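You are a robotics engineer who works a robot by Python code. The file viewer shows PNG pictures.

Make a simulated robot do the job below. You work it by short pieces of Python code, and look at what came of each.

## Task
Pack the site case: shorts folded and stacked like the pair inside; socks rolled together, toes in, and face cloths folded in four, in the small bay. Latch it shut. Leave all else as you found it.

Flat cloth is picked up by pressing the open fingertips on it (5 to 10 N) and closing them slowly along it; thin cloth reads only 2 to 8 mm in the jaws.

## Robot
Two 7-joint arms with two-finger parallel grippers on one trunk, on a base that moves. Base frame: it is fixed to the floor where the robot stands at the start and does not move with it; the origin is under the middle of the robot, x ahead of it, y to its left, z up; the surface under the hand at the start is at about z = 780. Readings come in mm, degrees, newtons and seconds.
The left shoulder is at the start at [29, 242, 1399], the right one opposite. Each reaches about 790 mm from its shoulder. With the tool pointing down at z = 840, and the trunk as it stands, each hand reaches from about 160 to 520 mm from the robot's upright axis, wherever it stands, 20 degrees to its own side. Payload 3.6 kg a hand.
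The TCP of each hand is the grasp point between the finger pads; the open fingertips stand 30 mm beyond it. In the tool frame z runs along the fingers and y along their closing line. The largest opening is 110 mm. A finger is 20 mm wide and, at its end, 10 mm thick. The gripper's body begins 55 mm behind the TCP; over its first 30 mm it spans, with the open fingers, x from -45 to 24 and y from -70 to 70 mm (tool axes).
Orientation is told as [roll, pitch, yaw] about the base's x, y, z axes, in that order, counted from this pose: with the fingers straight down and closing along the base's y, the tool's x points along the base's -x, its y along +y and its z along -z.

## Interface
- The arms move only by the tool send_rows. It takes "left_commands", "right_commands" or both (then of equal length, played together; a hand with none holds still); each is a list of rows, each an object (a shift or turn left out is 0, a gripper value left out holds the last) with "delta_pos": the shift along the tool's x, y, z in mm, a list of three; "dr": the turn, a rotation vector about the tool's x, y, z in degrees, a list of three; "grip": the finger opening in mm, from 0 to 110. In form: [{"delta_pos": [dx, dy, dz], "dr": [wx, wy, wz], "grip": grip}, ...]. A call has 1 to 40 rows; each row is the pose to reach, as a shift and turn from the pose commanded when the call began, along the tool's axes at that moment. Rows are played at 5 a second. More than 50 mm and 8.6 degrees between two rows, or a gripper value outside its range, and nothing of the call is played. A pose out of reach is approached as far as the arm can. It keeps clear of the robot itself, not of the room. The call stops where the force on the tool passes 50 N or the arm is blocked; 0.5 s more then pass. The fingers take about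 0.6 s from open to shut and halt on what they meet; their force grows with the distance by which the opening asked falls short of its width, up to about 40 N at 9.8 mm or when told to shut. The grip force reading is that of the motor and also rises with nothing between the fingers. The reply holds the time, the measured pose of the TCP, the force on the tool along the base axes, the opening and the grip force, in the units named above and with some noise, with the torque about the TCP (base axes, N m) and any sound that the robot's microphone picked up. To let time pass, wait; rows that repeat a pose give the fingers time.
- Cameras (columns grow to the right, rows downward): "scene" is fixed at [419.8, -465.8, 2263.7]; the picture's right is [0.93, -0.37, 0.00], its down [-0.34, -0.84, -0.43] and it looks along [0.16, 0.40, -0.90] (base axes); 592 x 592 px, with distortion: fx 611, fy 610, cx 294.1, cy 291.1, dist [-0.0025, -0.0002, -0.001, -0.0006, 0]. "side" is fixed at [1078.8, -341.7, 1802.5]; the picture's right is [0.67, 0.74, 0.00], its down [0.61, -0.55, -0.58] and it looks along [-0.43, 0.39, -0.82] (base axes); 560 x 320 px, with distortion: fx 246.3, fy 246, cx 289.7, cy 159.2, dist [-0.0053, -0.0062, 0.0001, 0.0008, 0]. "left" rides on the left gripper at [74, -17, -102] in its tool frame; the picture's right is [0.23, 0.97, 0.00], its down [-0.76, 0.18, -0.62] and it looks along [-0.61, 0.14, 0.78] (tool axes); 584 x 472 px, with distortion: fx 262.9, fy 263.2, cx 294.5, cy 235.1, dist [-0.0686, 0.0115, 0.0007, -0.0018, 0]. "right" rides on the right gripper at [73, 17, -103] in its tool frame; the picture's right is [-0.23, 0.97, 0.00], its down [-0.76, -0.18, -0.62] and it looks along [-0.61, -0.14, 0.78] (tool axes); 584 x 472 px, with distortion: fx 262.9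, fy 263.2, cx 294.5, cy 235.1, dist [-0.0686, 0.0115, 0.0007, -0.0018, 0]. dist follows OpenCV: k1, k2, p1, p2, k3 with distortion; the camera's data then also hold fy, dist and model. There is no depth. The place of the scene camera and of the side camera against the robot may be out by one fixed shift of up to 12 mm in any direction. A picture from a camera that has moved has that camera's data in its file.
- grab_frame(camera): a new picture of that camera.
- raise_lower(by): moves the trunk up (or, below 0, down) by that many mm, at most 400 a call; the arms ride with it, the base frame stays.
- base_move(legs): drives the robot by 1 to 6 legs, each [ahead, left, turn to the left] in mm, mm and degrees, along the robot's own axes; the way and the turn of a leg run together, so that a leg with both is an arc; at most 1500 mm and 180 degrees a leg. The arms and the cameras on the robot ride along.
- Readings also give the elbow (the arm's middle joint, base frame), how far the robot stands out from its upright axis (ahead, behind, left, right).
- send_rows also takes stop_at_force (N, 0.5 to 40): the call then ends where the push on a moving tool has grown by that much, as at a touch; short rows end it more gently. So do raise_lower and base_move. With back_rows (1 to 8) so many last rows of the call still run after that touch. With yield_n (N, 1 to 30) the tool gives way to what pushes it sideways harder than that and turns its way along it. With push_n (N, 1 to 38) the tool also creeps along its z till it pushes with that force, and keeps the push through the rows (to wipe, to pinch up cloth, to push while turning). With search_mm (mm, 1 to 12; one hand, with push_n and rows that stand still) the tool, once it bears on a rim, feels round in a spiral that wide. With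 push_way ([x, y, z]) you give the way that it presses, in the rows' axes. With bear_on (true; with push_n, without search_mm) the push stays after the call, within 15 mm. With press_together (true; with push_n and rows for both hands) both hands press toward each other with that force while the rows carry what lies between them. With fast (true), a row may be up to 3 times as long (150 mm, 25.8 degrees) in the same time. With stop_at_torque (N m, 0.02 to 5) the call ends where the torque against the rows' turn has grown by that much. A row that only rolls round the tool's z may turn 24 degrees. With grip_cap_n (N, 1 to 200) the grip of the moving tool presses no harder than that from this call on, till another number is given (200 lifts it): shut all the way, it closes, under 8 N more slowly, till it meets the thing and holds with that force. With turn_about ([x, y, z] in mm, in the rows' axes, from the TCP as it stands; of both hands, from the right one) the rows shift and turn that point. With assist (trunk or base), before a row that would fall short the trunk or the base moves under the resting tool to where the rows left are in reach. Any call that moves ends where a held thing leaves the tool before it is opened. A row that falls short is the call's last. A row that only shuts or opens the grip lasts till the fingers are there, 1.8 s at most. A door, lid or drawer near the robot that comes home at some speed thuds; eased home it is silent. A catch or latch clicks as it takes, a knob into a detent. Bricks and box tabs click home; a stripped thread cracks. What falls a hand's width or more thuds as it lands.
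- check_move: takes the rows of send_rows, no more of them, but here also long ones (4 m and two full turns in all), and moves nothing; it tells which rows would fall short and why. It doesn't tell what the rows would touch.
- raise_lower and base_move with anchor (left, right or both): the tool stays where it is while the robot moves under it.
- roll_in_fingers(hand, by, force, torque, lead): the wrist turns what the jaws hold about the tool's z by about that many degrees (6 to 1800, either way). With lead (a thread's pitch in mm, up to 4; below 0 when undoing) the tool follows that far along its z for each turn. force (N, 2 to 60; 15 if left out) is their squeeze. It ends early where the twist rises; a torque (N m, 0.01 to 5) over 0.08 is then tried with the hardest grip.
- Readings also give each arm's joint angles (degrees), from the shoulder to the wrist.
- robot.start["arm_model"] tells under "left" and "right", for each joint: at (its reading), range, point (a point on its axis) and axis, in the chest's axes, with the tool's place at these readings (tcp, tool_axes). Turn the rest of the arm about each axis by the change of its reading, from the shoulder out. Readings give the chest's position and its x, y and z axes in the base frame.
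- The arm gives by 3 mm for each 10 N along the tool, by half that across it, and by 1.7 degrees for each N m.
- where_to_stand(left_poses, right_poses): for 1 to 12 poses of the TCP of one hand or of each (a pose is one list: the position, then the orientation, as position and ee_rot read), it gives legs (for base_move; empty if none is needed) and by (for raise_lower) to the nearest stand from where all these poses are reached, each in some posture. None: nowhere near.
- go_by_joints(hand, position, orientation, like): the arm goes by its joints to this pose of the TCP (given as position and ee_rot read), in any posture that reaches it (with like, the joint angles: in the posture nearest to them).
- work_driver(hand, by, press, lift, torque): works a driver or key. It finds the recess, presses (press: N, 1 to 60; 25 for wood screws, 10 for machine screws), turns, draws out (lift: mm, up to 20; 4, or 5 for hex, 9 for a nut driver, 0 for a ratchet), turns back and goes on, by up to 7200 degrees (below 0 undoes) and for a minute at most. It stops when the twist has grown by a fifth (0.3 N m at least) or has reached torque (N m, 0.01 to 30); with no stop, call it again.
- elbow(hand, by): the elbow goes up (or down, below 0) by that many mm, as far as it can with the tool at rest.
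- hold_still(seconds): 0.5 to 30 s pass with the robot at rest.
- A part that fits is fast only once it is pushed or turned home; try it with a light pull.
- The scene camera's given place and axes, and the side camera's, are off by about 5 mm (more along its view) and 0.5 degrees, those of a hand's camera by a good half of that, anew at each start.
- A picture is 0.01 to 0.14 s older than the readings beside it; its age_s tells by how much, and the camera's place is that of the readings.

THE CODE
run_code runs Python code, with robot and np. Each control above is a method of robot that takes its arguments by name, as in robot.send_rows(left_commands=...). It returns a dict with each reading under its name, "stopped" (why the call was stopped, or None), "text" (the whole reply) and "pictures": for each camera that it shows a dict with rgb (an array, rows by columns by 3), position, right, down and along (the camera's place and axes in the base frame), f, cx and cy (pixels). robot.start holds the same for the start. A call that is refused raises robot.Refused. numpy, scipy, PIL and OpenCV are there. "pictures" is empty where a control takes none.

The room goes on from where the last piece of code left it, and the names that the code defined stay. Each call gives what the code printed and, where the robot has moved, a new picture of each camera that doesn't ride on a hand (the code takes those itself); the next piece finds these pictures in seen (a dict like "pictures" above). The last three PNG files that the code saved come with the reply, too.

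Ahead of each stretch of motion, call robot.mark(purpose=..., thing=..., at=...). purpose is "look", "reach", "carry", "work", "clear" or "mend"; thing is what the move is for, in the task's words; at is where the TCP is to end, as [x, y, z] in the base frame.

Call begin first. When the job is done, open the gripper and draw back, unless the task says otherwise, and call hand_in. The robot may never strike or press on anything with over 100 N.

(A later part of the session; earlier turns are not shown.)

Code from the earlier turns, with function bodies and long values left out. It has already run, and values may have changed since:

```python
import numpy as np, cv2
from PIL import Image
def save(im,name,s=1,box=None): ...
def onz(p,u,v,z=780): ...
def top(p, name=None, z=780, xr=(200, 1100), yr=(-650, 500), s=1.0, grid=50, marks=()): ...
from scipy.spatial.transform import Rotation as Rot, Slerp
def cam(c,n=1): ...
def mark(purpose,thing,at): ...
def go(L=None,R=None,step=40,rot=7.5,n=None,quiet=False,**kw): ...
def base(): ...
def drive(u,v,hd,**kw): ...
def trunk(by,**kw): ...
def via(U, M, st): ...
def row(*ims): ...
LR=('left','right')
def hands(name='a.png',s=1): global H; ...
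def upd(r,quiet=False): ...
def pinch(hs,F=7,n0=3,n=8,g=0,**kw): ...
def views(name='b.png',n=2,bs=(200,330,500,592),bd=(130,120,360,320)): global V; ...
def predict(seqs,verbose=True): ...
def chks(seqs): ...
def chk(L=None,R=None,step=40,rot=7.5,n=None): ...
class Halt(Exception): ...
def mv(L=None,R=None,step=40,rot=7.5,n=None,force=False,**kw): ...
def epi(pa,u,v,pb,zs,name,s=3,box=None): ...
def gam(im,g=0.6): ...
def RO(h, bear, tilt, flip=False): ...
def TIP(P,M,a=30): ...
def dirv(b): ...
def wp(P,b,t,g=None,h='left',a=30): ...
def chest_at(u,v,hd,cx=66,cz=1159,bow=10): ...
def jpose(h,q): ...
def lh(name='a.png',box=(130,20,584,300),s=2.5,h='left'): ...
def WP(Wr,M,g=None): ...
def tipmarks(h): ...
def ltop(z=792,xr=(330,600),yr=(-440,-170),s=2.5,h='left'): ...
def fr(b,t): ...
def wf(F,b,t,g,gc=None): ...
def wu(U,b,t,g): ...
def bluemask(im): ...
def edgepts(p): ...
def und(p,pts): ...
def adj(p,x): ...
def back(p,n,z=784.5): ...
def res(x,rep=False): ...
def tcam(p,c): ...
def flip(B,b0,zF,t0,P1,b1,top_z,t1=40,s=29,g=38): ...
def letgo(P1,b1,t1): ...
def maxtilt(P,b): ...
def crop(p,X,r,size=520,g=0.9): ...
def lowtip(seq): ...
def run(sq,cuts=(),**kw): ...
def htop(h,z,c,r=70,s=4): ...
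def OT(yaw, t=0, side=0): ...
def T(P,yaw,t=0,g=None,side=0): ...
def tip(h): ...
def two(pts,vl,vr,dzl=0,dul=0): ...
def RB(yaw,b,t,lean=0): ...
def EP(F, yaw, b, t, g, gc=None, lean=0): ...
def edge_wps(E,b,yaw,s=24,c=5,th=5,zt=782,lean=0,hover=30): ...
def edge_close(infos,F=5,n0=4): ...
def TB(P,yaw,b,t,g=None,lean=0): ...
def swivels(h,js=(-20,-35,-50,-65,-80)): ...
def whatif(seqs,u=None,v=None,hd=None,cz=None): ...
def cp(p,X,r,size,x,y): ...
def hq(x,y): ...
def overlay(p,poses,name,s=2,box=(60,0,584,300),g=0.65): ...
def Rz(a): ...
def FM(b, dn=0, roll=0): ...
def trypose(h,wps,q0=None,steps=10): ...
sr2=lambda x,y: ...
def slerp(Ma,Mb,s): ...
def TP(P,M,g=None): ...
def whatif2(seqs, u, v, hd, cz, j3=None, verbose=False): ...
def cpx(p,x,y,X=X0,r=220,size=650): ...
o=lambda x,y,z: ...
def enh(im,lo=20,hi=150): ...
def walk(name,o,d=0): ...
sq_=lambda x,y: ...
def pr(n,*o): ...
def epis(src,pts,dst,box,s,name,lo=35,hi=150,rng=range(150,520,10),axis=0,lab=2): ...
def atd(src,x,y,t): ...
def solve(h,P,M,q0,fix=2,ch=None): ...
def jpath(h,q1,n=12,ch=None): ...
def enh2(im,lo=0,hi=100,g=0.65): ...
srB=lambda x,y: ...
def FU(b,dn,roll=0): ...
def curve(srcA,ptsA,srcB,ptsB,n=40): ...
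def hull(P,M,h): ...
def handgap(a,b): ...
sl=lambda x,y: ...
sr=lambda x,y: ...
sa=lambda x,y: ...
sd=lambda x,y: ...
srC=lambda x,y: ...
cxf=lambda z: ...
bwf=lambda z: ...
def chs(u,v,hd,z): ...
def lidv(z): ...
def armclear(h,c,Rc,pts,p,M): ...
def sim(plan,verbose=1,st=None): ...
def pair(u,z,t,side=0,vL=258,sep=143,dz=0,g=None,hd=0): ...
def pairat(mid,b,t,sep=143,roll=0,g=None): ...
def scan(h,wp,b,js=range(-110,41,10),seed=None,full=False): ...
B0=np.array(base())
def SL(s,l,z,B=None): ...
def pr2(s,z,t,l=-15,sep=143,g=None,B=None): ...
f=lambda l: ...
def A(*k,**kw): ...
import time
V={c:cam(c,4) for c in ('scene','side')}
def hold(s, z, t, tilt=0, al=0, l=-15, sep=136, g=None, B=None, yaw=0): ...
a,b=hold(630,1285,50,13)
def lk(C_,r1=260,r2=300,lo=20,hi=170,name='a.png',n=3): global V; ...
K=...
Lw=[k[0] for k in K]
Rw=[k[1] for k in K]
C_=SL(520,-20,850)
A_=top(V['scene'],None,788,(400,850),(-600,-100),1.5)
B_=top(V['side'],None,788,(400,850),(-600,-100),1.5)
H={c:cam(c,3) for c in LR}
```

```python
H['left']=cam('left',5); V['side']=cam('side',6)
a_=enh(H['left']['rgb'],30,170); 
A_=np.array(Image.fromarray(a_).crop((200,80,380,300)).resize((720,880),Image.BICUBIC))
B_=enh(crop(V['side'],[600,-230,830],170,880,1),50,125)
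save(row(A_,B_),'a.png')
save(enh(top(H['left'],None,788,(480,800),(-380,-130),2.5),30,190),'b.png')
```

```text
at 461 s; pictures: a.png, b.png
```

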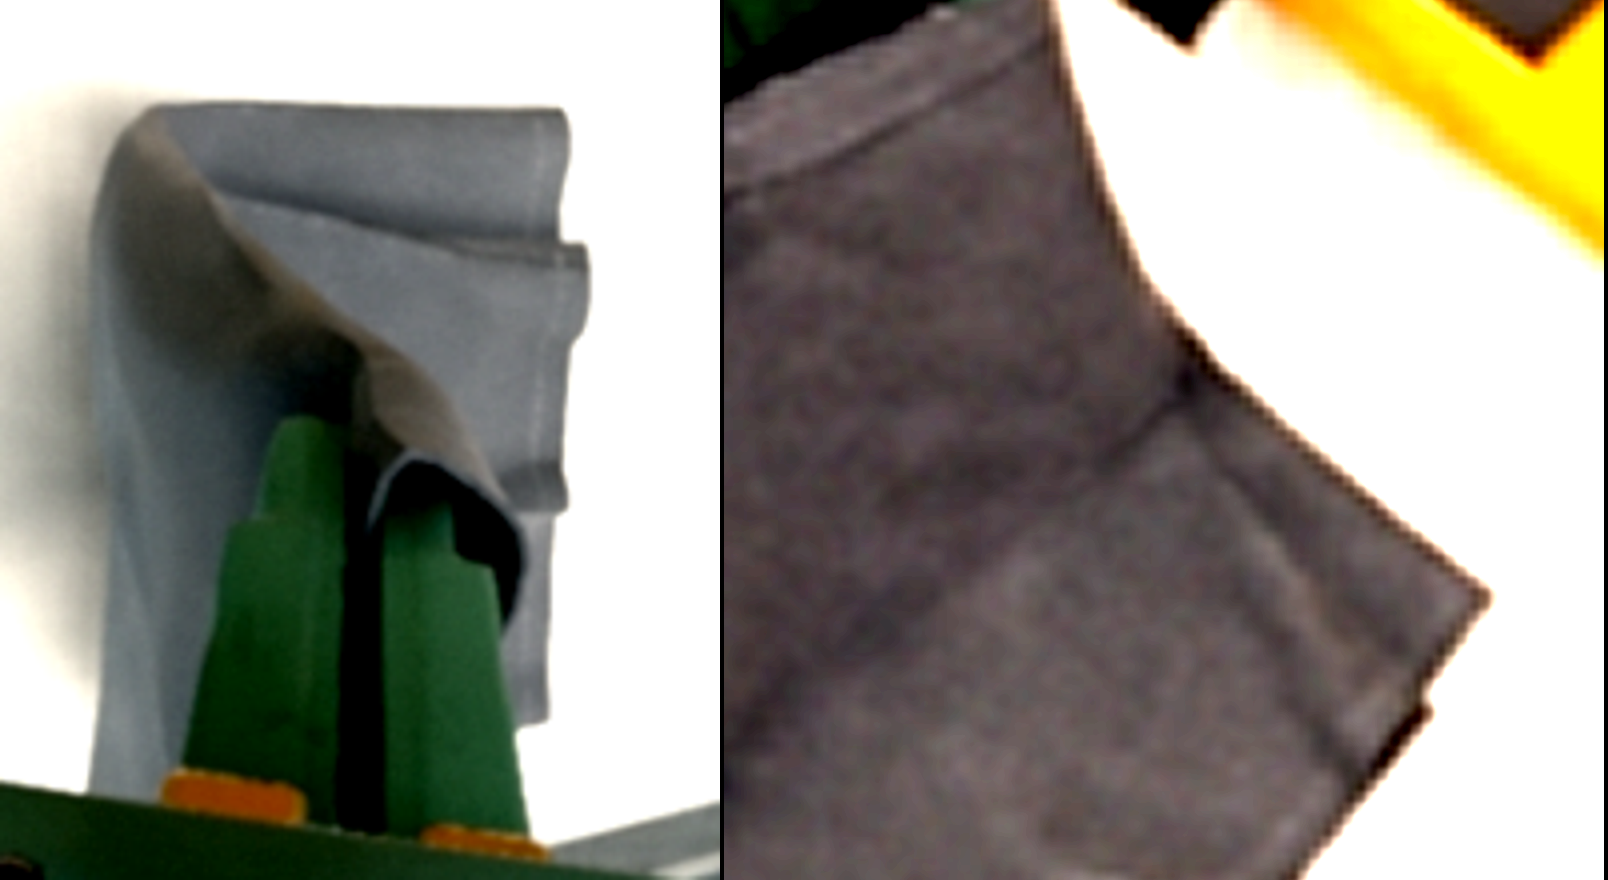

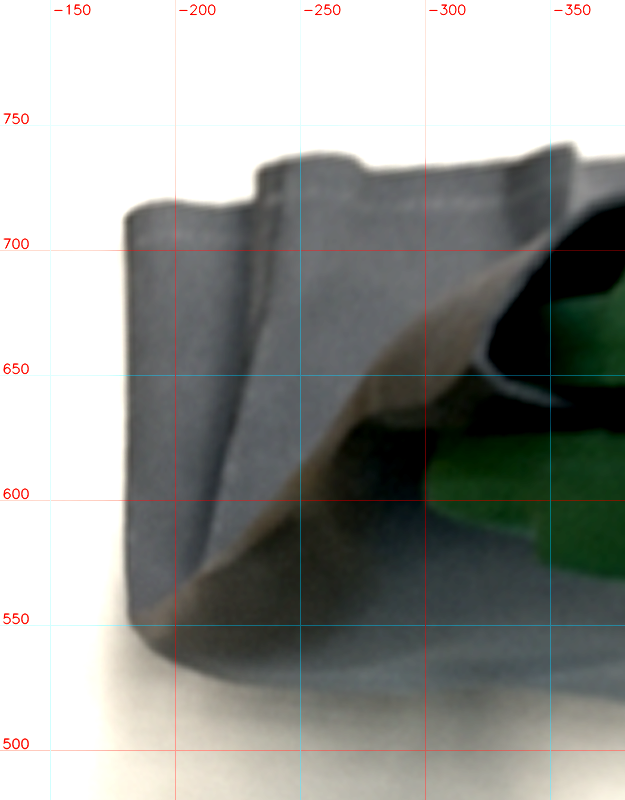

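```python
def holdT(u,v,z,t,tilt=0,al=0,yaw=0,sep=135,g=None):
    return hold(0,z,t,tilt,al,l=0,sep=sep,g=g,B=np.array([u,v,yaw]))
def AT(*k,**kw): return ('arms',)+tuple(holdT(*k,**kw))
Bb=SL(-165,0,0)
for cz in (1240,1200):
    plan=[('ride',Bb[0],Bb[1],None,None),('ride',None,None,None,1345),('ride',B0[0],B0[1],None,None),AT(590,-255,935,0,5,-20,-5),('anchor',None,None,None,cz),AT(655,-252,865,-12,0,0,0),AT(682,-252,818,-20),AT(720,-252,870,-25)]
    tot,s1=sim(plan); print(tot); print()
p=cam('side',3); save(p['rgb'],'a.png',2.5)
```

```text
ride l [ 375. -165. 1053.] elb [ 384.   76. 1312.] q [76, 13, -102, 109, 96, -119, 55] e 0 lid 233 cc 127 case 311
ride r [ 359. -296. 1027.] elb [  38. -396. 1096.] q [10, 5, -26, 118, 146, 128, 71] e 0 lid 629 cc 50 case 365
ride l [ 375. -165.  998.] elb [ 392.   74. 1256.] q [77, 13, -102, 111, 96, -120, 57] e 0 lid 230 cc 122 case 262
ride r [ 359. -296.  972.] elb [  40. -399. 1039.] q [11, 5, -26, 120, 146, 129, 71] e 0 lid 622 cc 50 case 328
ride l [ 535. -204.  998.] elb [ 552.   34. 1256.] q [77, 13, -102, 111, 96, -120, 57] e 0 lid 232 cc 122 case 263
ride r [ 519. -336.  972.] elb [ 200. -438. 1039.] q [11, 5, -26, 120, 146, 129, 71] e 0 lid 625 cc 51 case 329
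arms l [ 598. -188.  941.] elb [ 537.   73. 1212.] q [67, 20, -89, 88, 98, -105, 20] e 0 lid 233 cc 133 case 228
arms r [ 582. -322.  929.] elb [ 310. -423. 1084.] q [32, -2, -31, 83, 147, 135, 66] e 0 lid 631 cc 45 case 317
anch l [ 598. -188.  941.] elb [ 575.   83. 1170.] q [82, 23, -88, 101, 115, -115, 33] e 0 lid 217 cc 136 case 228
anch r [ 582. -322.  929.] elb [ 366. -486. 1020.] q [48, 8, -42, 97, 149, 162, 64] e 0 lid 631 cc 50 case 317
arms l [ 655. -184.  865.] elb [ 559.   66. 1119.] q [72, 19, -80, 72, 114, -109, 10] e 0 lid 214 cc 138 case 157
arms r [ 655. -320.  865.] elb [ 422. -396. 1076.] q [59, -12, -32, 45, 150, 138, 56] e 0 lid 606 cc 61 case 268
arms l [ 682. -184.  818.] elb [ 548.   -2. 1106.] q [70, 7, -77, 39, 116, -110, -10] e 0 lid 242 cc 110 case 124
arms r [ 682. -320.  818.] elb [ 434. -354. 1110.] q [74, -23, 5, 2, 139, 107, 65] e 52 lid 586 cc 46 case 240
arms l [ 720. -184.  870.] elb [ 549.  -41. 1137.] q [80, -9, -53, 2, 100, -119, -26] e 19 lid 268 cc 99 case 137
arms r [ 720. -320.  870.] elb [ 449. -364. 1143.] q [81, -22, 19, 2, 128, 115, 62] e 87 lid 598 cc 56 case 259
{'err': 87, 'lid': 214, 'cc': 45, 'q2': -23, 'wall': 83, 'rw': -486, 'case': 124, 'lim': 0}

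ride l [ 375. -165. 1053.] elb [ 384.   76. 1312.] q [76, 13, -102, 109, 96, -119, 55] e 0 lid 233 cc 127 case 311
ride r [ 359. -296. 1027.] elb [  38. -396. 1096.] q [10, 5, -26, 118, 146, 128, 71] e 0 lid 629 cc 50 case 365
ride l [ 375. -165.  998.] elb [ 392.   74. 1256.] q [77, 13, -102, 111, 96, -120, 57] e 0 lid 230 cc 122 case 262
ride r [ 359. -296.  972.] elb [  40. -399. 1039.] q [11, 5, -26, 120, 146, 129, 71] e 0 lid 622 cc 50 case 328
ride l [ 535. -204.  998.] elb [ 552.   34. 1256.] q [77, 13, -102, 111, 96, -120, 57] e 0 lid 232 cc 122 case 263
ride r [ 519. -336.  972.] elb [ 200. -438. 1039.] q [11, 5, -26, 120, 146, 129, 71] e 0 lid 625 cc 51 case 329
arms l [ 598. -188.  941.] elb [ 537.   73. 1212.] q [67, 20, -89, 88, 98, -105, 20] e 0 lid 233 cc 133 case 228
arms r [ 582. -322.  929.] elb [ 310. -423. 1084.] q [32, -2, -31, 83, 147, 135, 66] e 0 lid 631 cc 45 case 317
anch l [ 598. -188.  941.] elb [ 591.   83. 1157.] q [90, 24, -87, 105, 122, -118, 38] e 0 lid 214 cc 137 case 220
anch r [ 582. -322.  929.] elb [ 397. -517. 1012.] q [58, 12, -48, 102, 160, 164, 73] e 0 lid 631 cc 52 case 317
arms l [ 655. -184.  865.] elb [ 578.   77. 1098.] q [78, 22, -80, 80, 120, -113, 18] e 0 lid 206 cc 148 case 156
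arms r [ 655. -320.  865.] elb [ 438. -436. 1044.] q [65, -4, -46, 57, 162, 148, 59] e 0 lid 606 cc 84 case 268
arms l [ 682. -184.  818.] elb [ 570.   31. 1078.] q [74, 14, -78, 55, 122, -114, 2] e 0 lid 229 cc 129 case 122
arms r [ 682. -320.  818.] elb [ 468. -360. 1132.] q [69, -21, -14, 22, 140, 130, 54] e 26 lid 590 cc 57 case 240
arms l [ 720. -184.  870.] elb [ 573.  -30. 1119.] q [82, 3, -76, 28, 132, -127, -6] e 0 lid 249 cc 112 case 137
arms r [ 720. -320.  870.] elb [ 476. -378. 1166.] q [76, -23, 11, 22, 118, 138, 47] e 69 lid 602 cc 55 case 260
{'err': 69, 'lid': 206, 'cc': 45, 'q2': -23, 'wall': 87, 'rw': -517, 'case': 122, 'lim': 0}
at 461 s; pictures: a.png
```

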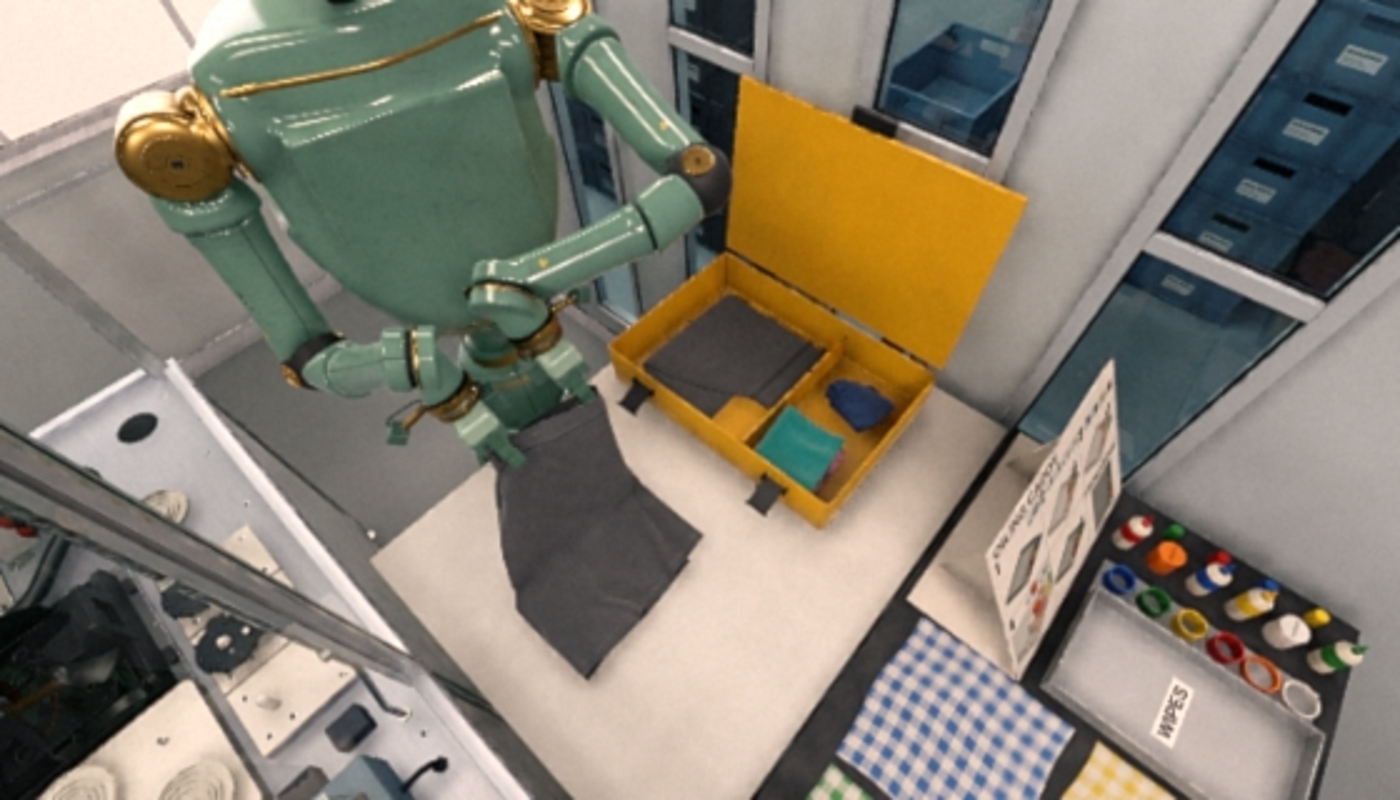

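```python
print('back wall',onz(p,290/2.5,305/2.5,0).round(),onz(p,200/2.5,372/2.5,0).round())
d7=dirv(-6)
Bb=np.r_[B0[:2],0]-335*d7; Bf=Bb+200*d7; print(Bb,Bf)
for cz in (1280,1240):
    plan=[('ride',Bb[0],Bb[1],None,None),('ride',None,None,None,1345),('ride',Bf[0],Bf[1],-8,None),AT(430,-225,925,0,5,-20,-3),('anchor',None,None,None,cz),AT(480,-225,865,-12,0,0,0),AT(510,-225,818,-25),AT(555,-225,870,-30)]
    tot,s1=sim(plan); print(tot); print()
sc=V['scene']
for px in [(150,335),(175,385),(235,500),(275,590)]: print(onz(sc,*px,783).round())
save(enh(top(cam('scene',3),None,783,(200,600),(-620,100),1.5),20,230),'a.png')
```

```text
back wall [-1443.  -302.     0.] [-1373.  -695.     0.]
[-176.06195035 -128.07549576    0.        ] [  22.84242872 -148.98118841    0.        ]
ride l [ 202. -169. 1053.] elb [ 211.   71. 1312.] q [76, 13, -102, 109, 96, -119, 55] e 0 lid 255 cc 127 case 321
ride r [ 186. -301. 1027.] elb [-135. -401. 1096.] q [10, 5, -26, 118, 146, 128, 71] e 0 lid 652 cc 50 case 381
ride l [ 202. -169.  998.] elb [ 219.   69. 1256.] q [77, 13, -102, 111, 96, -120, 57] e 0 lid 271 cc 122 case 326
ride r [ 186. -301.  972.] elb [-133. -403. 1039.] q [11, 5, -26, 120, 146, 129, 71] e 0 lid 660 cc 50 case 390
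ride l [ 403. -151.  998.] elb [ 395.   88. 1256.] q [77, 13, -102, 111, 96, -120, 57] e 0 lid 223 cc 122 case 256
ride r [ 401. -284.  972.] elb [  94. -418. 1039.] q [11, 5, -26, 120, 146, 129, 71] e 0 lid 613 cc 51 case 319
arms l [ 436. -158.  931.] elb [ 373.  102. 1202.] q [65, 16, -90, 89, 96, -105, 21] e 0 lid 202 cc 123 case 203
arms r [ 424. -292.  919.] elb [ 165. -418. 1064.] q [25, 4, -30, 94, 146, 139, 67] e 0 lid 600 cc 54 case 287
anch l [ 436. -158.  931.] elb [ 399.  111. 1174.] q [75, 18, -90, 98, 106, -112, 30] e 0 lid 190 cc 124 case 203
anch r [ 424. -292.  919.] elb [ 204. -459. 1021.] q [34, 11, -37, 103, 146, 156, 67] e 0 lid 600 cc 59 case 287
arms l [ 480. -158.  865.] elb [ 383.   89. 1135.] q [66, 13, -82, 71, 108, -105, 7] e 0 lid 191 cc 120 case 139
arms r [ 480. -292.  865.] elb [ 259. -402. 1057.] q [45, -1, -35, 65, 149, 144, 59] e 0 lid 579 cc 66 case 245
arms l [ 510. -158.  818.] elb [ 365.  -10. 1131.] q [67, -14, -68, 6, 104, -107, -30] e 11 lid 240 cc 77 case 97
arms r [ 510. -292.  818.] elb [ 326. -336. 1171.] q [58, -17, -7, 22, 139, 124, 57] e 38 lid 557 cc 59 case 210
arms l [ 555. -158.  870.] elb [ 374.   -6. 1145.] q [73, -11, -31, 6, 73, -118, -27] e 61 lid 282 cc 69 case 111
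arms r [ 555. -292.  870.] elb [ 337. -336. 1208.] q [65, -23, 12, 22, 120, 133, 49] e 98 lid 547 cc 51 case 217
{'err': 98, 'lid': 190, 'cc': 50, 'q2': -23, 'wall': 111, 'rw': -459, 'case': 97, 'lim': 0}

ride l [ 202. -169. 1053.] elb [ 211.   71. 1312.] q [76, 13, -102, 109, 96, -119, 55] e 0 lid 255 cc 127 case 321
ride r [ 186. -301. 1027.] elb [-135. -401. 1096.] q [10, 5, -26, 118, 146, 128, 71] e 0 lid 652 cc 50 case 381
ride l [ 202. -169.  998.] elb [ 219.   69. 1256.] q [77, 13, -102, 111, 96, -120, 57] e 0 lid 271 cc 122 case 326
ride r [ 186. -301.  972.] elb [-133. -403. 1039.] q [11, 5, -26, 120, 146, 129, 71] e 0 lid 660 cc 50 case 390
ride l [ 403. -151.  998.] elb [ 395.   88. 1256.] q [77, 13, -102, 111, 96, -120, 57] e 0 lid 223 cc 122 case 256
ride r [ 401. -284.  972.] elb [  94. -418. 1039.] q [11, 5, -26, 120, 146, 129, 71] e 0 lid 613 cc 51 case 319
arms l [ 436. -158.  931.] elb [ 373.  102. 1202.] q [65, 16, -90, 89, 96, -105, 21] e 0 lid 202 cc 123 case 203
arms r [ 424. -292.  919.] elb [ 165. -418. 1064.] q [25, 4, -30, 94, 146, 139, 67] e 0 lid 600 cc 54 case 287
anch l [ 436. -158.  931.] elb [ 414.  113. 1161.] q [81, 19, -89, 102, 114, -115, 35] e 0 lid 185 cc 126 case 203
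anch r [ 424. -292.  919.] elb [ 235. -485. 1006.] q [43, 15, -42, 108, 150, 164, 69] e 0 lid 600 cc 61 case 287
arms l [ 480. -158.  865.] elb [ 399.  101. 1113.] q [71, 16, -82, 78, 113, -110, 14] e 0 lid 182 cc 130 case 139
arms r [ 480. -292.  865.] elb [ 276. -431. 1029.] q [50, 4, -42, 73, 153, 154, 59] e 0 lid 579 cc 85 case 244
arms l [ 510. -158.  818.] elb [ 387.   16. 1104.] q [69, 0, -78, 36, 120, -114, -10] e 0 lid 218 cc 95 case 99
arms r [ 510. -292.  818.] elb [ 327. -345. 1111.] q [71, -17, -16, 6, 153, 118, 61] e 7 lid 570 cc 65 case 220
arms l [ 555. -158.  870.] elb [ 391.  -14. 1131.] q [79, -14, -44, 2, 92, -124, -24] e 33 lid 278 cc 70 case 112
arms r [ 555. -292.  870.] elb [ 328. -319. 1128.] q [78, -21, 20, 6, 121, 125, 56] e 78 lid 551 cc 54 case 215
{'err': 78, 'lid': 182, 'cc': 50, 'q2': -21, 'wall': 113, 'rw': -485, 'case': 99, 'lim': 0}

[315. 163. 783.]
[315.   9. 783.]
[ 320. -309.  783.]
[ 311. -518.  783.]
at 461 s; pictures: a.png
```

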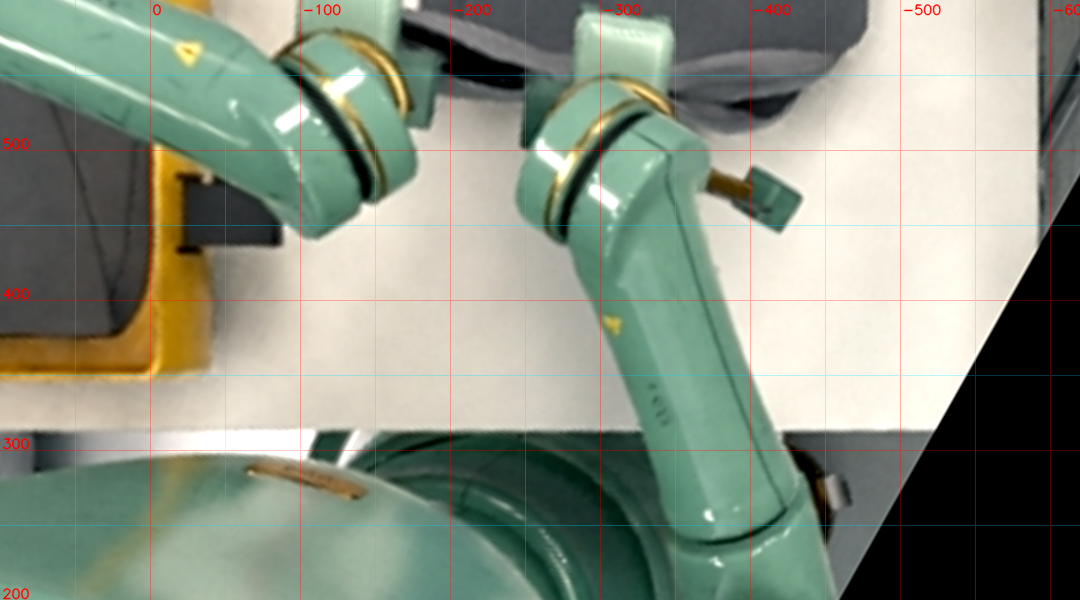

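```python
Bb=np.r_[B0[:2],0]-320*d7
mark('work','shorts',tip('left')-320*d7+[0,0,28])
r=drive(Bb[0],Bb[1],B0[2])
print(tip('left').round(),tip('right').round())
def tv(xr,yr,z=788,s=1.5,lo=20,hi=200,n=3,name='a.png'):
    global V
    V={c:cam(c,n) for c in ('scene','side')}
    save(row(enh(top(V['scene'],None,z,xr,yr,s),lo,hi),enh(top(V['side'],None,z,xr,yr,s),lo,hi)),name)
tv((150,600),(-550,-50))
H={c:cam(c,3) for c in LR}; save(row(enh(H['left']['rgb'],10,170),enh(H['right']['rgb'],10,170)),'h.png',1.3)
```

```text
stops so far : 1
base [-162.2 -126.2  -14.6] chest [-151. -130. 1400.]
L [ 205.7 -176.3 1083.3] ypr [-97. -11.  19.] F [-0.9 -1.1 -0.6] gap 3.0 gf 40.5 elb [ 228.   69. 1313.] q [76, 13, -102, 110, 96, -119, 55]
R [ 188.1 -308.8 1055.5] ypr [ 83.  11. -18.] F [ 0.5 -0.4 -0.6] gap 6.1 gf 17.3 elb [-121. -404. 1096.] q [11, 5, -26, 118, 146, 129, 70]
[ 216. -172. 1055.] [ 198. -305. 1028.]
at 465 s; pictures: scene, side, a.png, h.png
```

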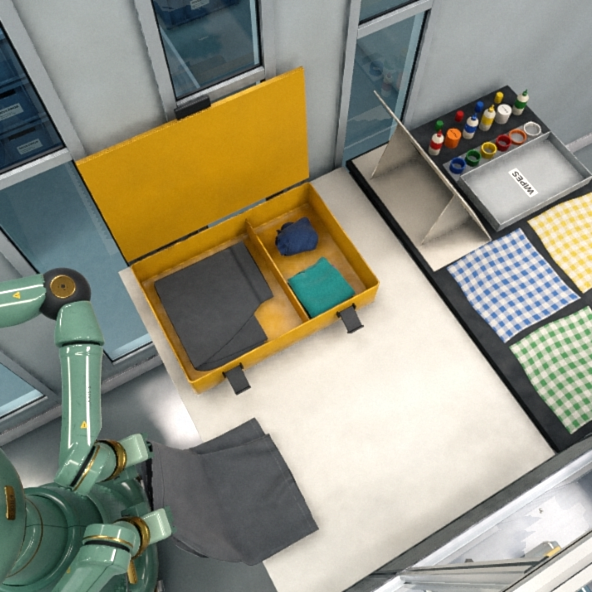

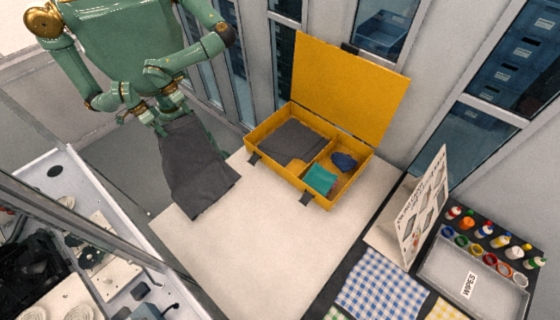

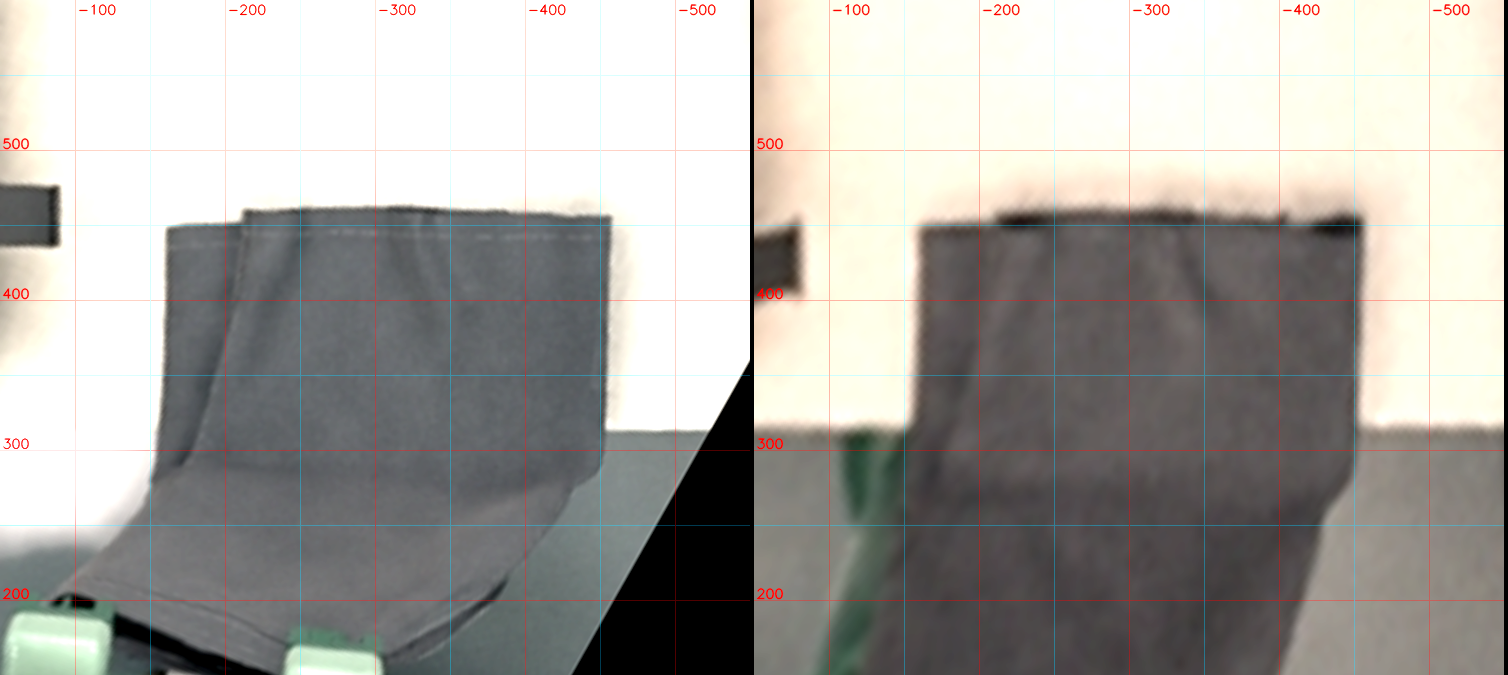

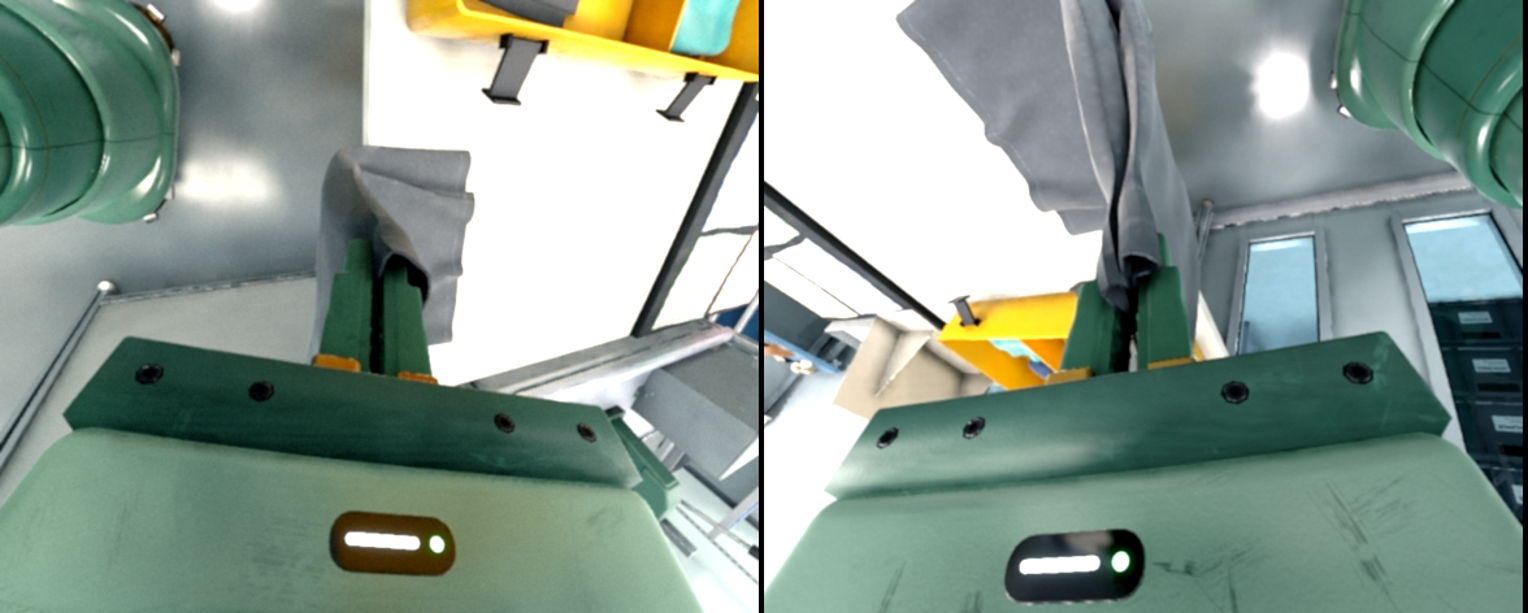

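```python
for cz in (1260,1230):
    plan=[('ride',1,-185,-6.6,None),AT(425,-244,985,5,11,-35),AT(460,-244,930,0,11,-55),('anchor',None,None,None,cz),AT(492,-244,868,-8,11,-75),AT(503,-244,822,-15,11,-90),AT(548,-244,872,-18,11,-90)]
    tot,s1=sim(plan); print(tot); print()
```

```text
ride l [ 382. -178. 1055.] elb [ 360.   63. 1313.] q [76, 14, -101, 110, 96, -119, 55] e 0 lid 249 cc 127 case 321
ride r [ 383. -312. 1028.] elb [  80. -453. 1097.] q [11, 5, -26, 118, 146, 129, 70] e 0 lid 649 cc 51 case 379
arms l [ 432. -178.  996.] elb [ 344.   66. 1269.] q [67, 14, -92, 87, 94, -107, 20] e 0 lid 240 cc 121 case 272
arms r [ 418. -310.  974.] elb [ 132. -431. 1114.] q [21, 0, -24, 94, 148, 130, 71] e 0 lid 636 cc 40 case 343
arms l [ 471. -178.  937.] elb [ 329.   37. 1242.] q [61, 8, -88, 64, 90, -97, -4] e 0 lid 256 cc 102 case 222
arms r [ 449. -310.  923.] elb [ 166. -401. 1133.] q [27, -7, -19, 71, 149, 117, 74] e 0 lid 623 cc 27 case 307
anch l [ 471. -178.  937.] elb [ 381.   74. 1172.] q [79, 16, -86, 88, 111, -116, 18] e 0 lid 226 cc 107 case 222
anch r [ 449. -310.  923.] elb [ 224. -472. 1019.] q [41, 6, -34, 95, 146, 157, 69] e 0 lid 623 cc 32 case 307
arms l [ 504. -178.  871.] elb [ 368.   40. 1134.] q [71, 10, -81, 64, 107, -111, -5] e 0 lid 235 cc 117 case 167
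arms r [ 480. -310.  865.] elb [ 241. -426. 1031.] q [44, -3, -28, 70, 145, 144, 67] e 0 lid 609 cc 61 case 272
arms l [ 516. -178.  822.] elb [ 355.  -16. 1121.] q [68, -1, -78, 36, 106, -106, -25] e 0 lid 273 cc 91 case 130
arms r [ 490. -310.  822.] elb [ 267. -393. 1062.] q [50, -10, -21, 45, 147, 131, 70] e 0 lid 598 cc 54 case 250
arms l [ 561. -178.  872.] elb [ 361.  -46. 1154.] q [77, -15, -59, 3, 92, -110, -41] e 23 lid 320 cc 71 case 144
arms r [ 535. -310.  872.] elb [ 326. -374. 1190.] q [68, -17, -3, 20, 139, 124, 68] e 14 lid 601 cc 63 case 259
{'err': 23, 'lid': 226, 'cc': 27, 'q2': -17, 'wall': 74, 'rw': -472, 'case': 130, 'lim': 1}

ride l [ 382. -178. 1055.] elb [ 360.   63. 1313.] q [76, 14, -101, 110, 96, -119, 55] e 0 lid 249 cc 127 case 321
ride r [ 383. -312. 1028.] elb [  80. -453. 1097.] q [11, 5, -26, 118, 146, 129, 70] e 0 lid 649 cc 51 case 379
arms l [ 432. -178.  996.] elb [ 344.   66. 1269.] q [67, 14, -92, 87, 94, -107, 20] e 0 lid 240 cc 121 case 272
arms r [ 418. -310.  974.] elb [ 132. -431. 1114.] q [21, 0, -24, 94, 148, 130, 71] e 0 lid 636 cc 40 case 343
arms l [ 471. -178.  937.] elb [ 329.   37. 1242.] q [61, 8, -88, 64, 90, -97, -4] e 0 lid 256 cc 102 case 222
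arms r [ 449. -310.  923.] elb [ 166. -401. 1133.] q [27, -7, -19, 71, 149, 117, 74] e 0 lid 623 cc 27 case 307
anch l [ 471. -178.  937.] elb [ 393.   78. 1161.] q [83, 17, -86, 91, 116, -119, 22] e 0 lid 221 cc 109 case 222
anch r [ 449. -310.  923.] elb [ 245. -490. 1005.] q [47, 9, -38, 99, 147, 164, 69] e 0 lid 623 cc 33 case 307
arms l [ 504. -178.  871.] elb [ 381.   50. 1117.] q [75, 12, -81, 70, 112, -115, 1] e 0 lid 227 cc 125 case 167
arms r [ 480. -310.  865.] elb [ 255. -445. 1008.] q [47, 1, -33, 76, 146, 153, 66] e 0 lid 609 cc 74 case 272
arms l [ 516. -178.  822.] elb [ 370.   10. 1097.] q [71, 4, -78, 48, 110, -112, -15] e 0 lid 255 cc 105 case 130
arms r [ 490. -310.  822.] elb [ 270. -410. 1025.] q [51, -7, -27, 55, 146, 143, 66] e 0 lid 599 cc 63 case 250
arms l [ 561. -178.  872.] elb [ 362.  -87. 1159.] q [79, -9, -69, 17, 109, -119, -29] e 5 lid 297 cc 71 case 145
arms r [ 535. -310.  872.] elb [ 321. -385. 1115.] q [69, -13, -19, 26, 149, 133, 66] e 0 lid 603 cc 69 case 259
{'err': 5, 'lid': 221, 'cc': 27, 'q2': -13, 'wall': 78, 'rw': -490, 'case': 130, 'lim': 0}
at 465 s; pictures: none, as the robot has not moved
```

```python
mark('work','shorts',[375,-180,1083])
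r=drive(5,-185,-6.6)
print(tip('left').round(),tip('right').round())
K=[holdT(425,-244,985,5,11,-35),holdT(458,-244,935,0,11,-55)]
mark('work','shorts',K[-1][0][0])
r=mv([k[0] for k in K],[k[1] for k in K],step=22)
tv((200,600),(-550,-50))
H={c:cam(c,3) for c in LR}; save(row(enh(H['left']['rgb'],10,170),enh(H['right']['rgb'],10,170)),'h.png',1.3)
```

```text
stops so far : 1
base [   5.3 -186.8   -6. ] chest [  18. -186. 1400.]
L [ 377.5 -181.3 1083. ] ypr [-89. -11.  19.] F [-0.7 -1.4 -1.1] gap 3.0 gf 40.2 elb [ 362.   65. 1314.] q [76, 13, -102, 110, 96, -119, 55]
R [ 379.2 -314.7 1054.8] ypr [ 91.  11. -18.] F [ 0.4 -0.3 -0.8] gap 6.1 gf 17.5 elb [  85. -453. 1096.] q [11, 5, -26, 118, 146, 129, 70]
[ 387. -176. 1055.] [ 388. -309. 1027.]
  pred left 7 rows; elbow v 43.0 72.0 zmin 1244.0 q [61, 9, -89, 67, 90, -98, -2] err 0 []
  pred right 7 rows; elbow v -450.0 -406.0 zmin 1099.0 q [25, -5, -20, 75, 148, 120, 73] err 0 []
   stops so far : 1
L [ 466.  -181.4  974.1] ypr [-99.  -6.  -0.] F [-0.7 -2.1 -0.2] gap 3.0 gf 40.3 elb [ 334.   43. 1248.] q [62, 9, -90, 67, 91, -97, -1]
R [ 445.2 -313.5  958.2] ypr [81.  7.  0.] F [ 1.2  1.7 -0.6] gap 6.1 gf 17.7 elb [ 160. -394. 1127.] q [24, -8, -16, 76, 144, 121, 70]
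at 470 s; pictures: scene, side, a.png, h.png
```

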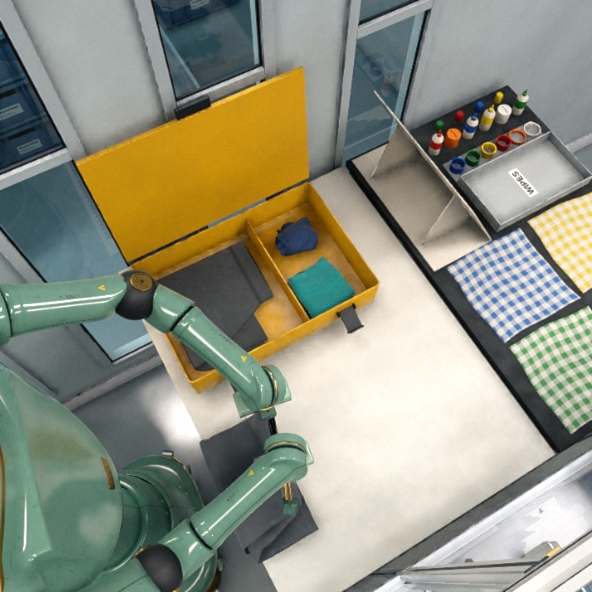

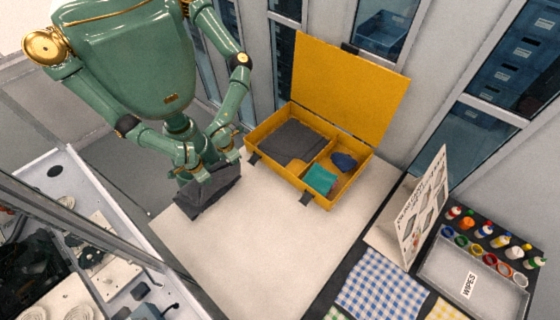

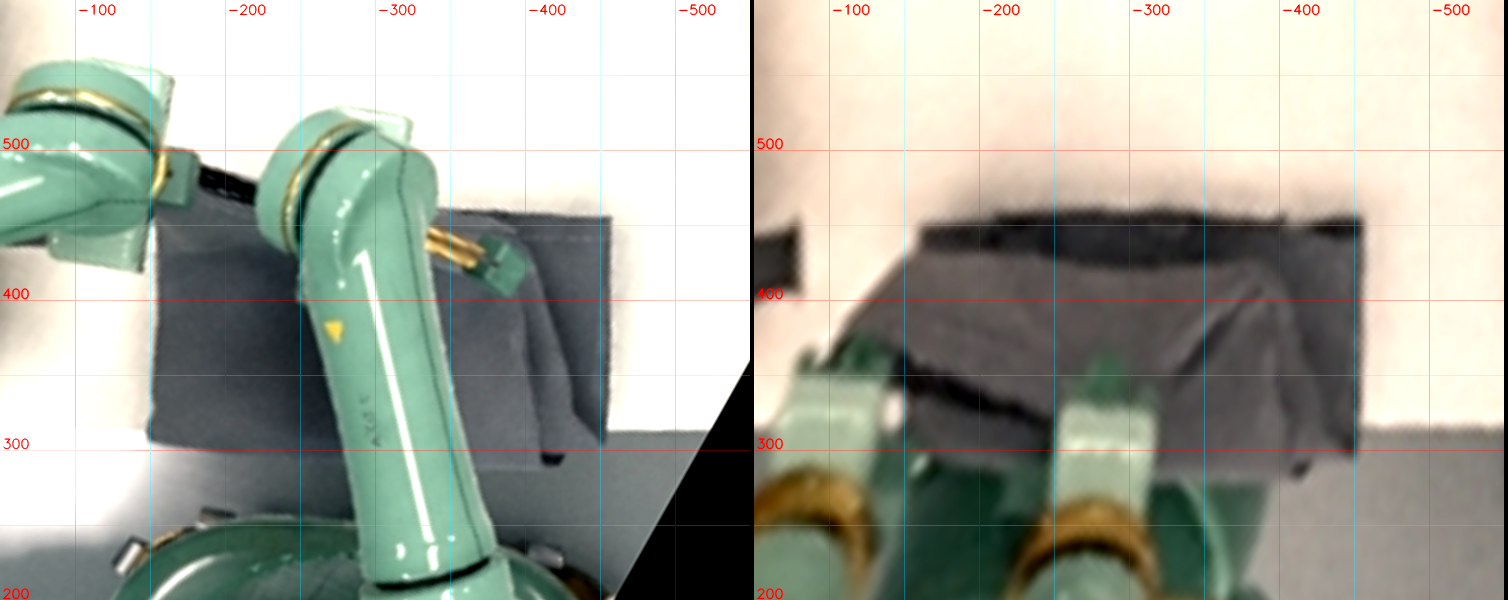

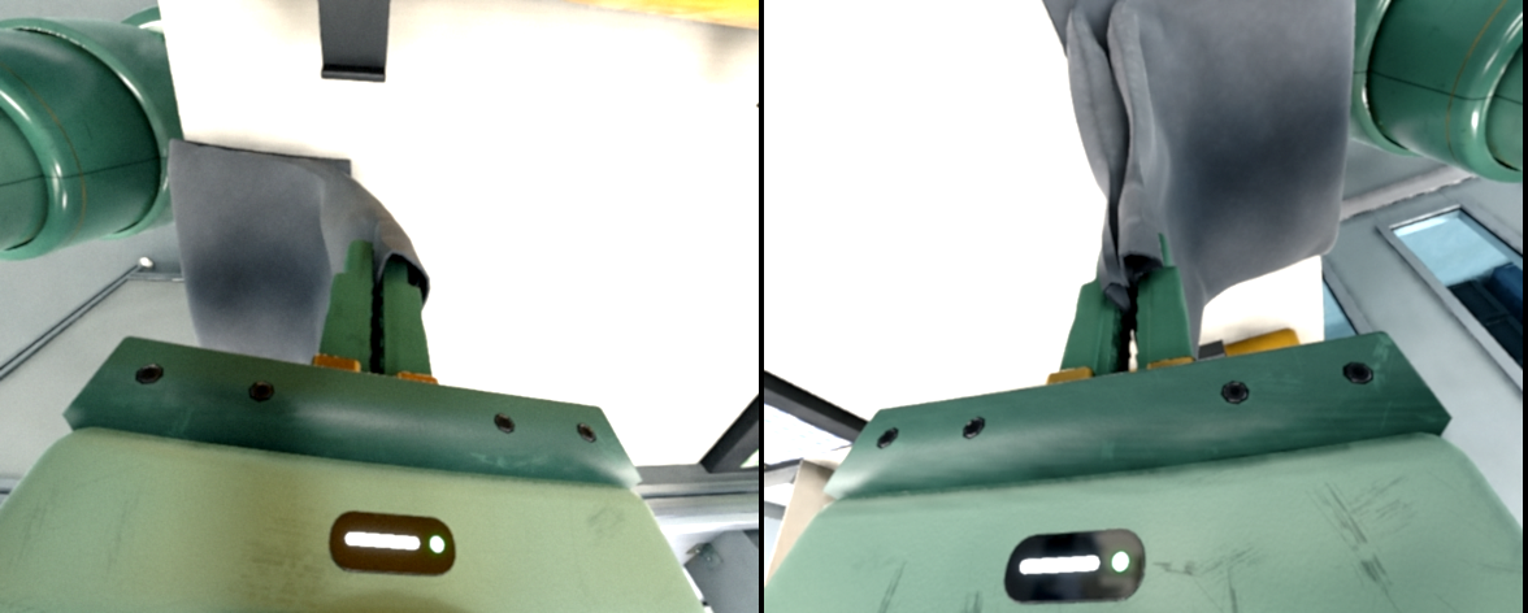

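```python
B2=np.array(base()); print(B2)
def hB(s,z,t,tilt,al,sep=134,l=-15): return hold(s,z,t,tilt,al,l=l,sep=sep,B=B2)
K=[hB(450,1070,12,11,-20),hB(520,1215,35,13,-5),hB(625,1285,52,16,0)]
print([handgap(*k)[0] for k in K])
mark('mend','shorts',K[-1][0][0])
r=mv([k[0] for k in K],[k[1] for k in K],step=26)
time.sleep(2.5)
C_=SL(640,-30,1020,B2); lk(C_)
H={c:cam(c,3) for c in LR}; save(row(enh(H['left']['rgb'],10,150),enh(H['right']['rgb'],10,150)),'h.png',1.3)
```

```text
[   4.98279658 -186.79756888   -6.        ]
[44, 44, 44]
  pred left 17 rows; elbow v 52.0 74.0 zmin 1257.0 q [92, 12, -85, 85, 72, -109, 8] err 0 []
  pred right 17 rows; elbow v -447.0 -380.0 zmin 1119.0 q [43, -12, -11, 98, 142, 105, 78] err 0 []
   stops so far : 1
L [ 606.2 -206.3 1323. ] ypr [-96. -16.  52.] F [-2.2 -1.7 -1.5] gap 3.0 gf 39.9 elb [ 375.   55. 1411.] q [93, 12, -86, 86, 73, -109, 9]
R [ 593.3 -333.6 1285.4] ypr [ 84.  16. -52.] F [ 0.1 -0.9 -1.3] gap 6.1 gf 18.3 elb [ 241. -385. 1193.] q [44, -11, -12, 98, 143, 107, 78]
at 477 s; pictures: scene, side, a.png, h.png
```

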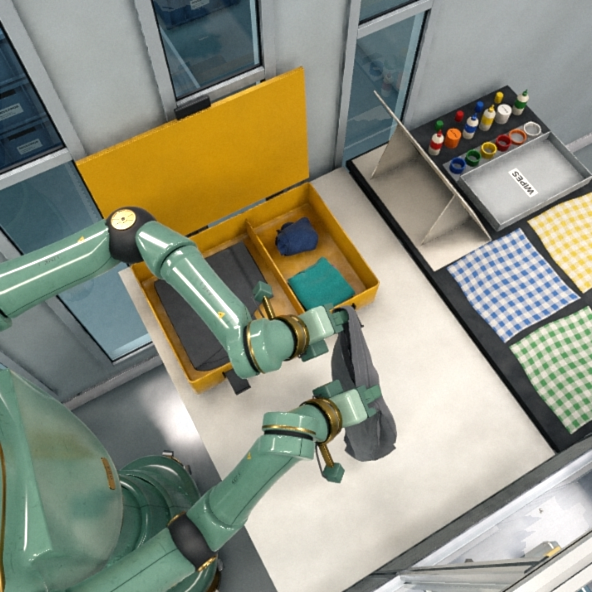

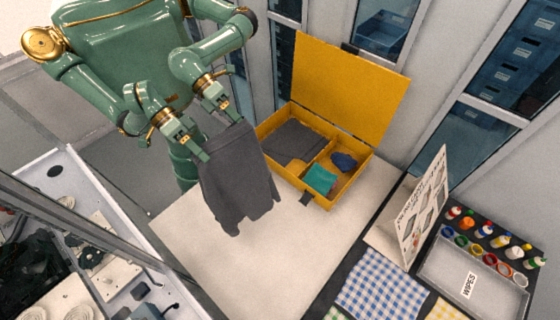

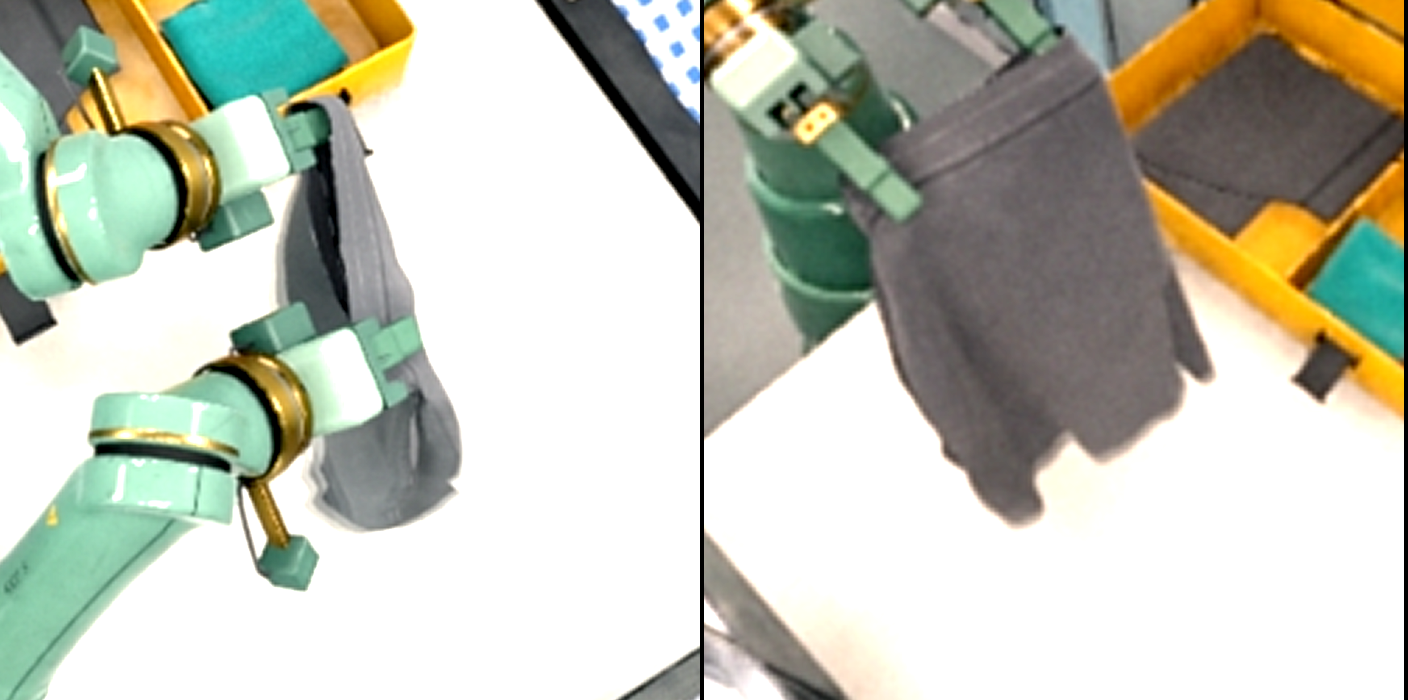

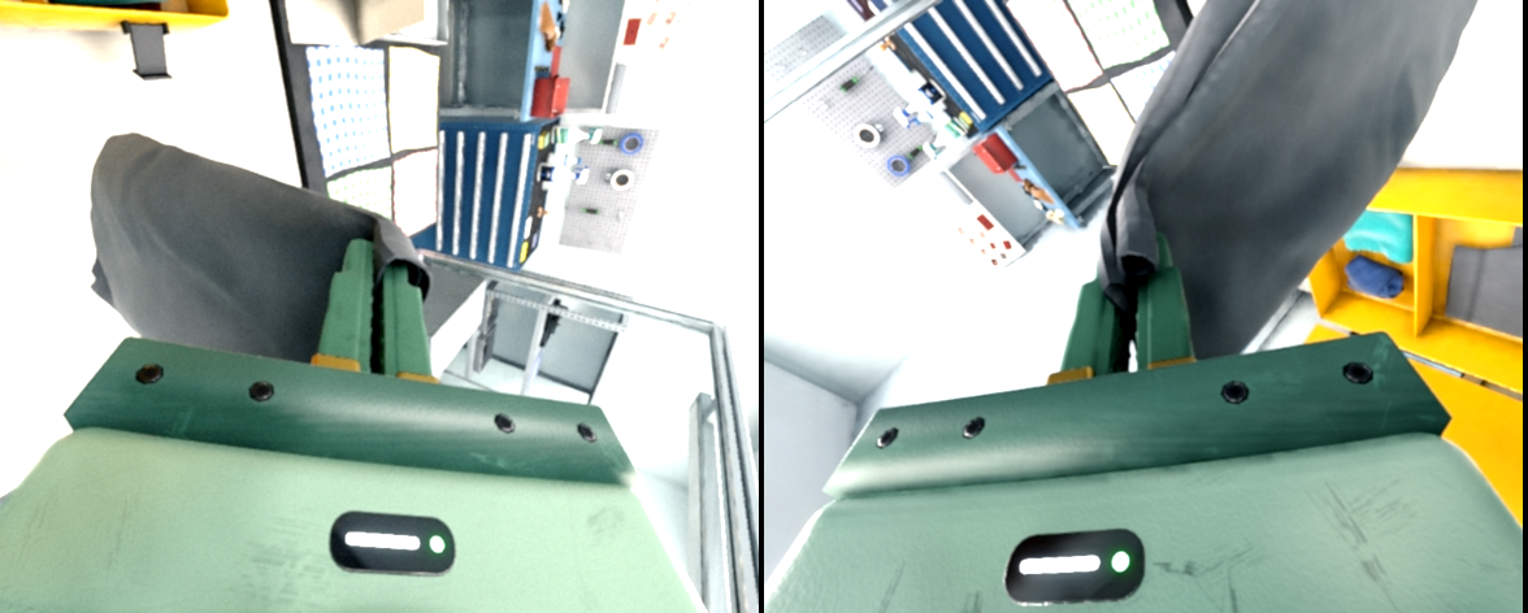

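```python
K=[hB(612,1232,52,15,0),hB(545,1196,46,14,10),hB(455,1130,32,12,22),hB(388,1025,18,10,32)]
mark('mend','shorts',K[-1][0][0])
r=mv([k[0] for k in K],[k[1] for k in K],step=22)
print(tip('left').round(),tip('right').round())
tv((300,700),(-550,-50))
```

```text
pred left 18 rows; elbow v 57.0 80.0 zmin 1278.0 q [69, 16, -97, 109, 89, -119, 49] err 0 []
  pred right 18 rows; elbow v -435.0 -379.0 zmin 1093.0 q [9, 2, -25, 116, 141, 128, 68] err 0 []
   stops so far : 1
L [ 378.9 -180.7 1064.7] ypr [-91.  -8.  18.] F [-0.7 -0.9 -0.5] gap 3.0 gf 39.8 elb [ 349.   80. 1279.] q [69, 16, -97, 109, 89, -119, 50]
R [ 377.3 -312.6 1043.5] ypr [ 89.   9. -18.] F [ 0.5 -0.8 -0.5] gap 6.1 gf 17.1 elb [  75. -432. 1093.] q [8, 2, -25, 116, 140, 128, 68]
[ 388. -177. 1037.] [ 387. -308. 1015.]
at 482 s; pictures: scene, side, a.png
```

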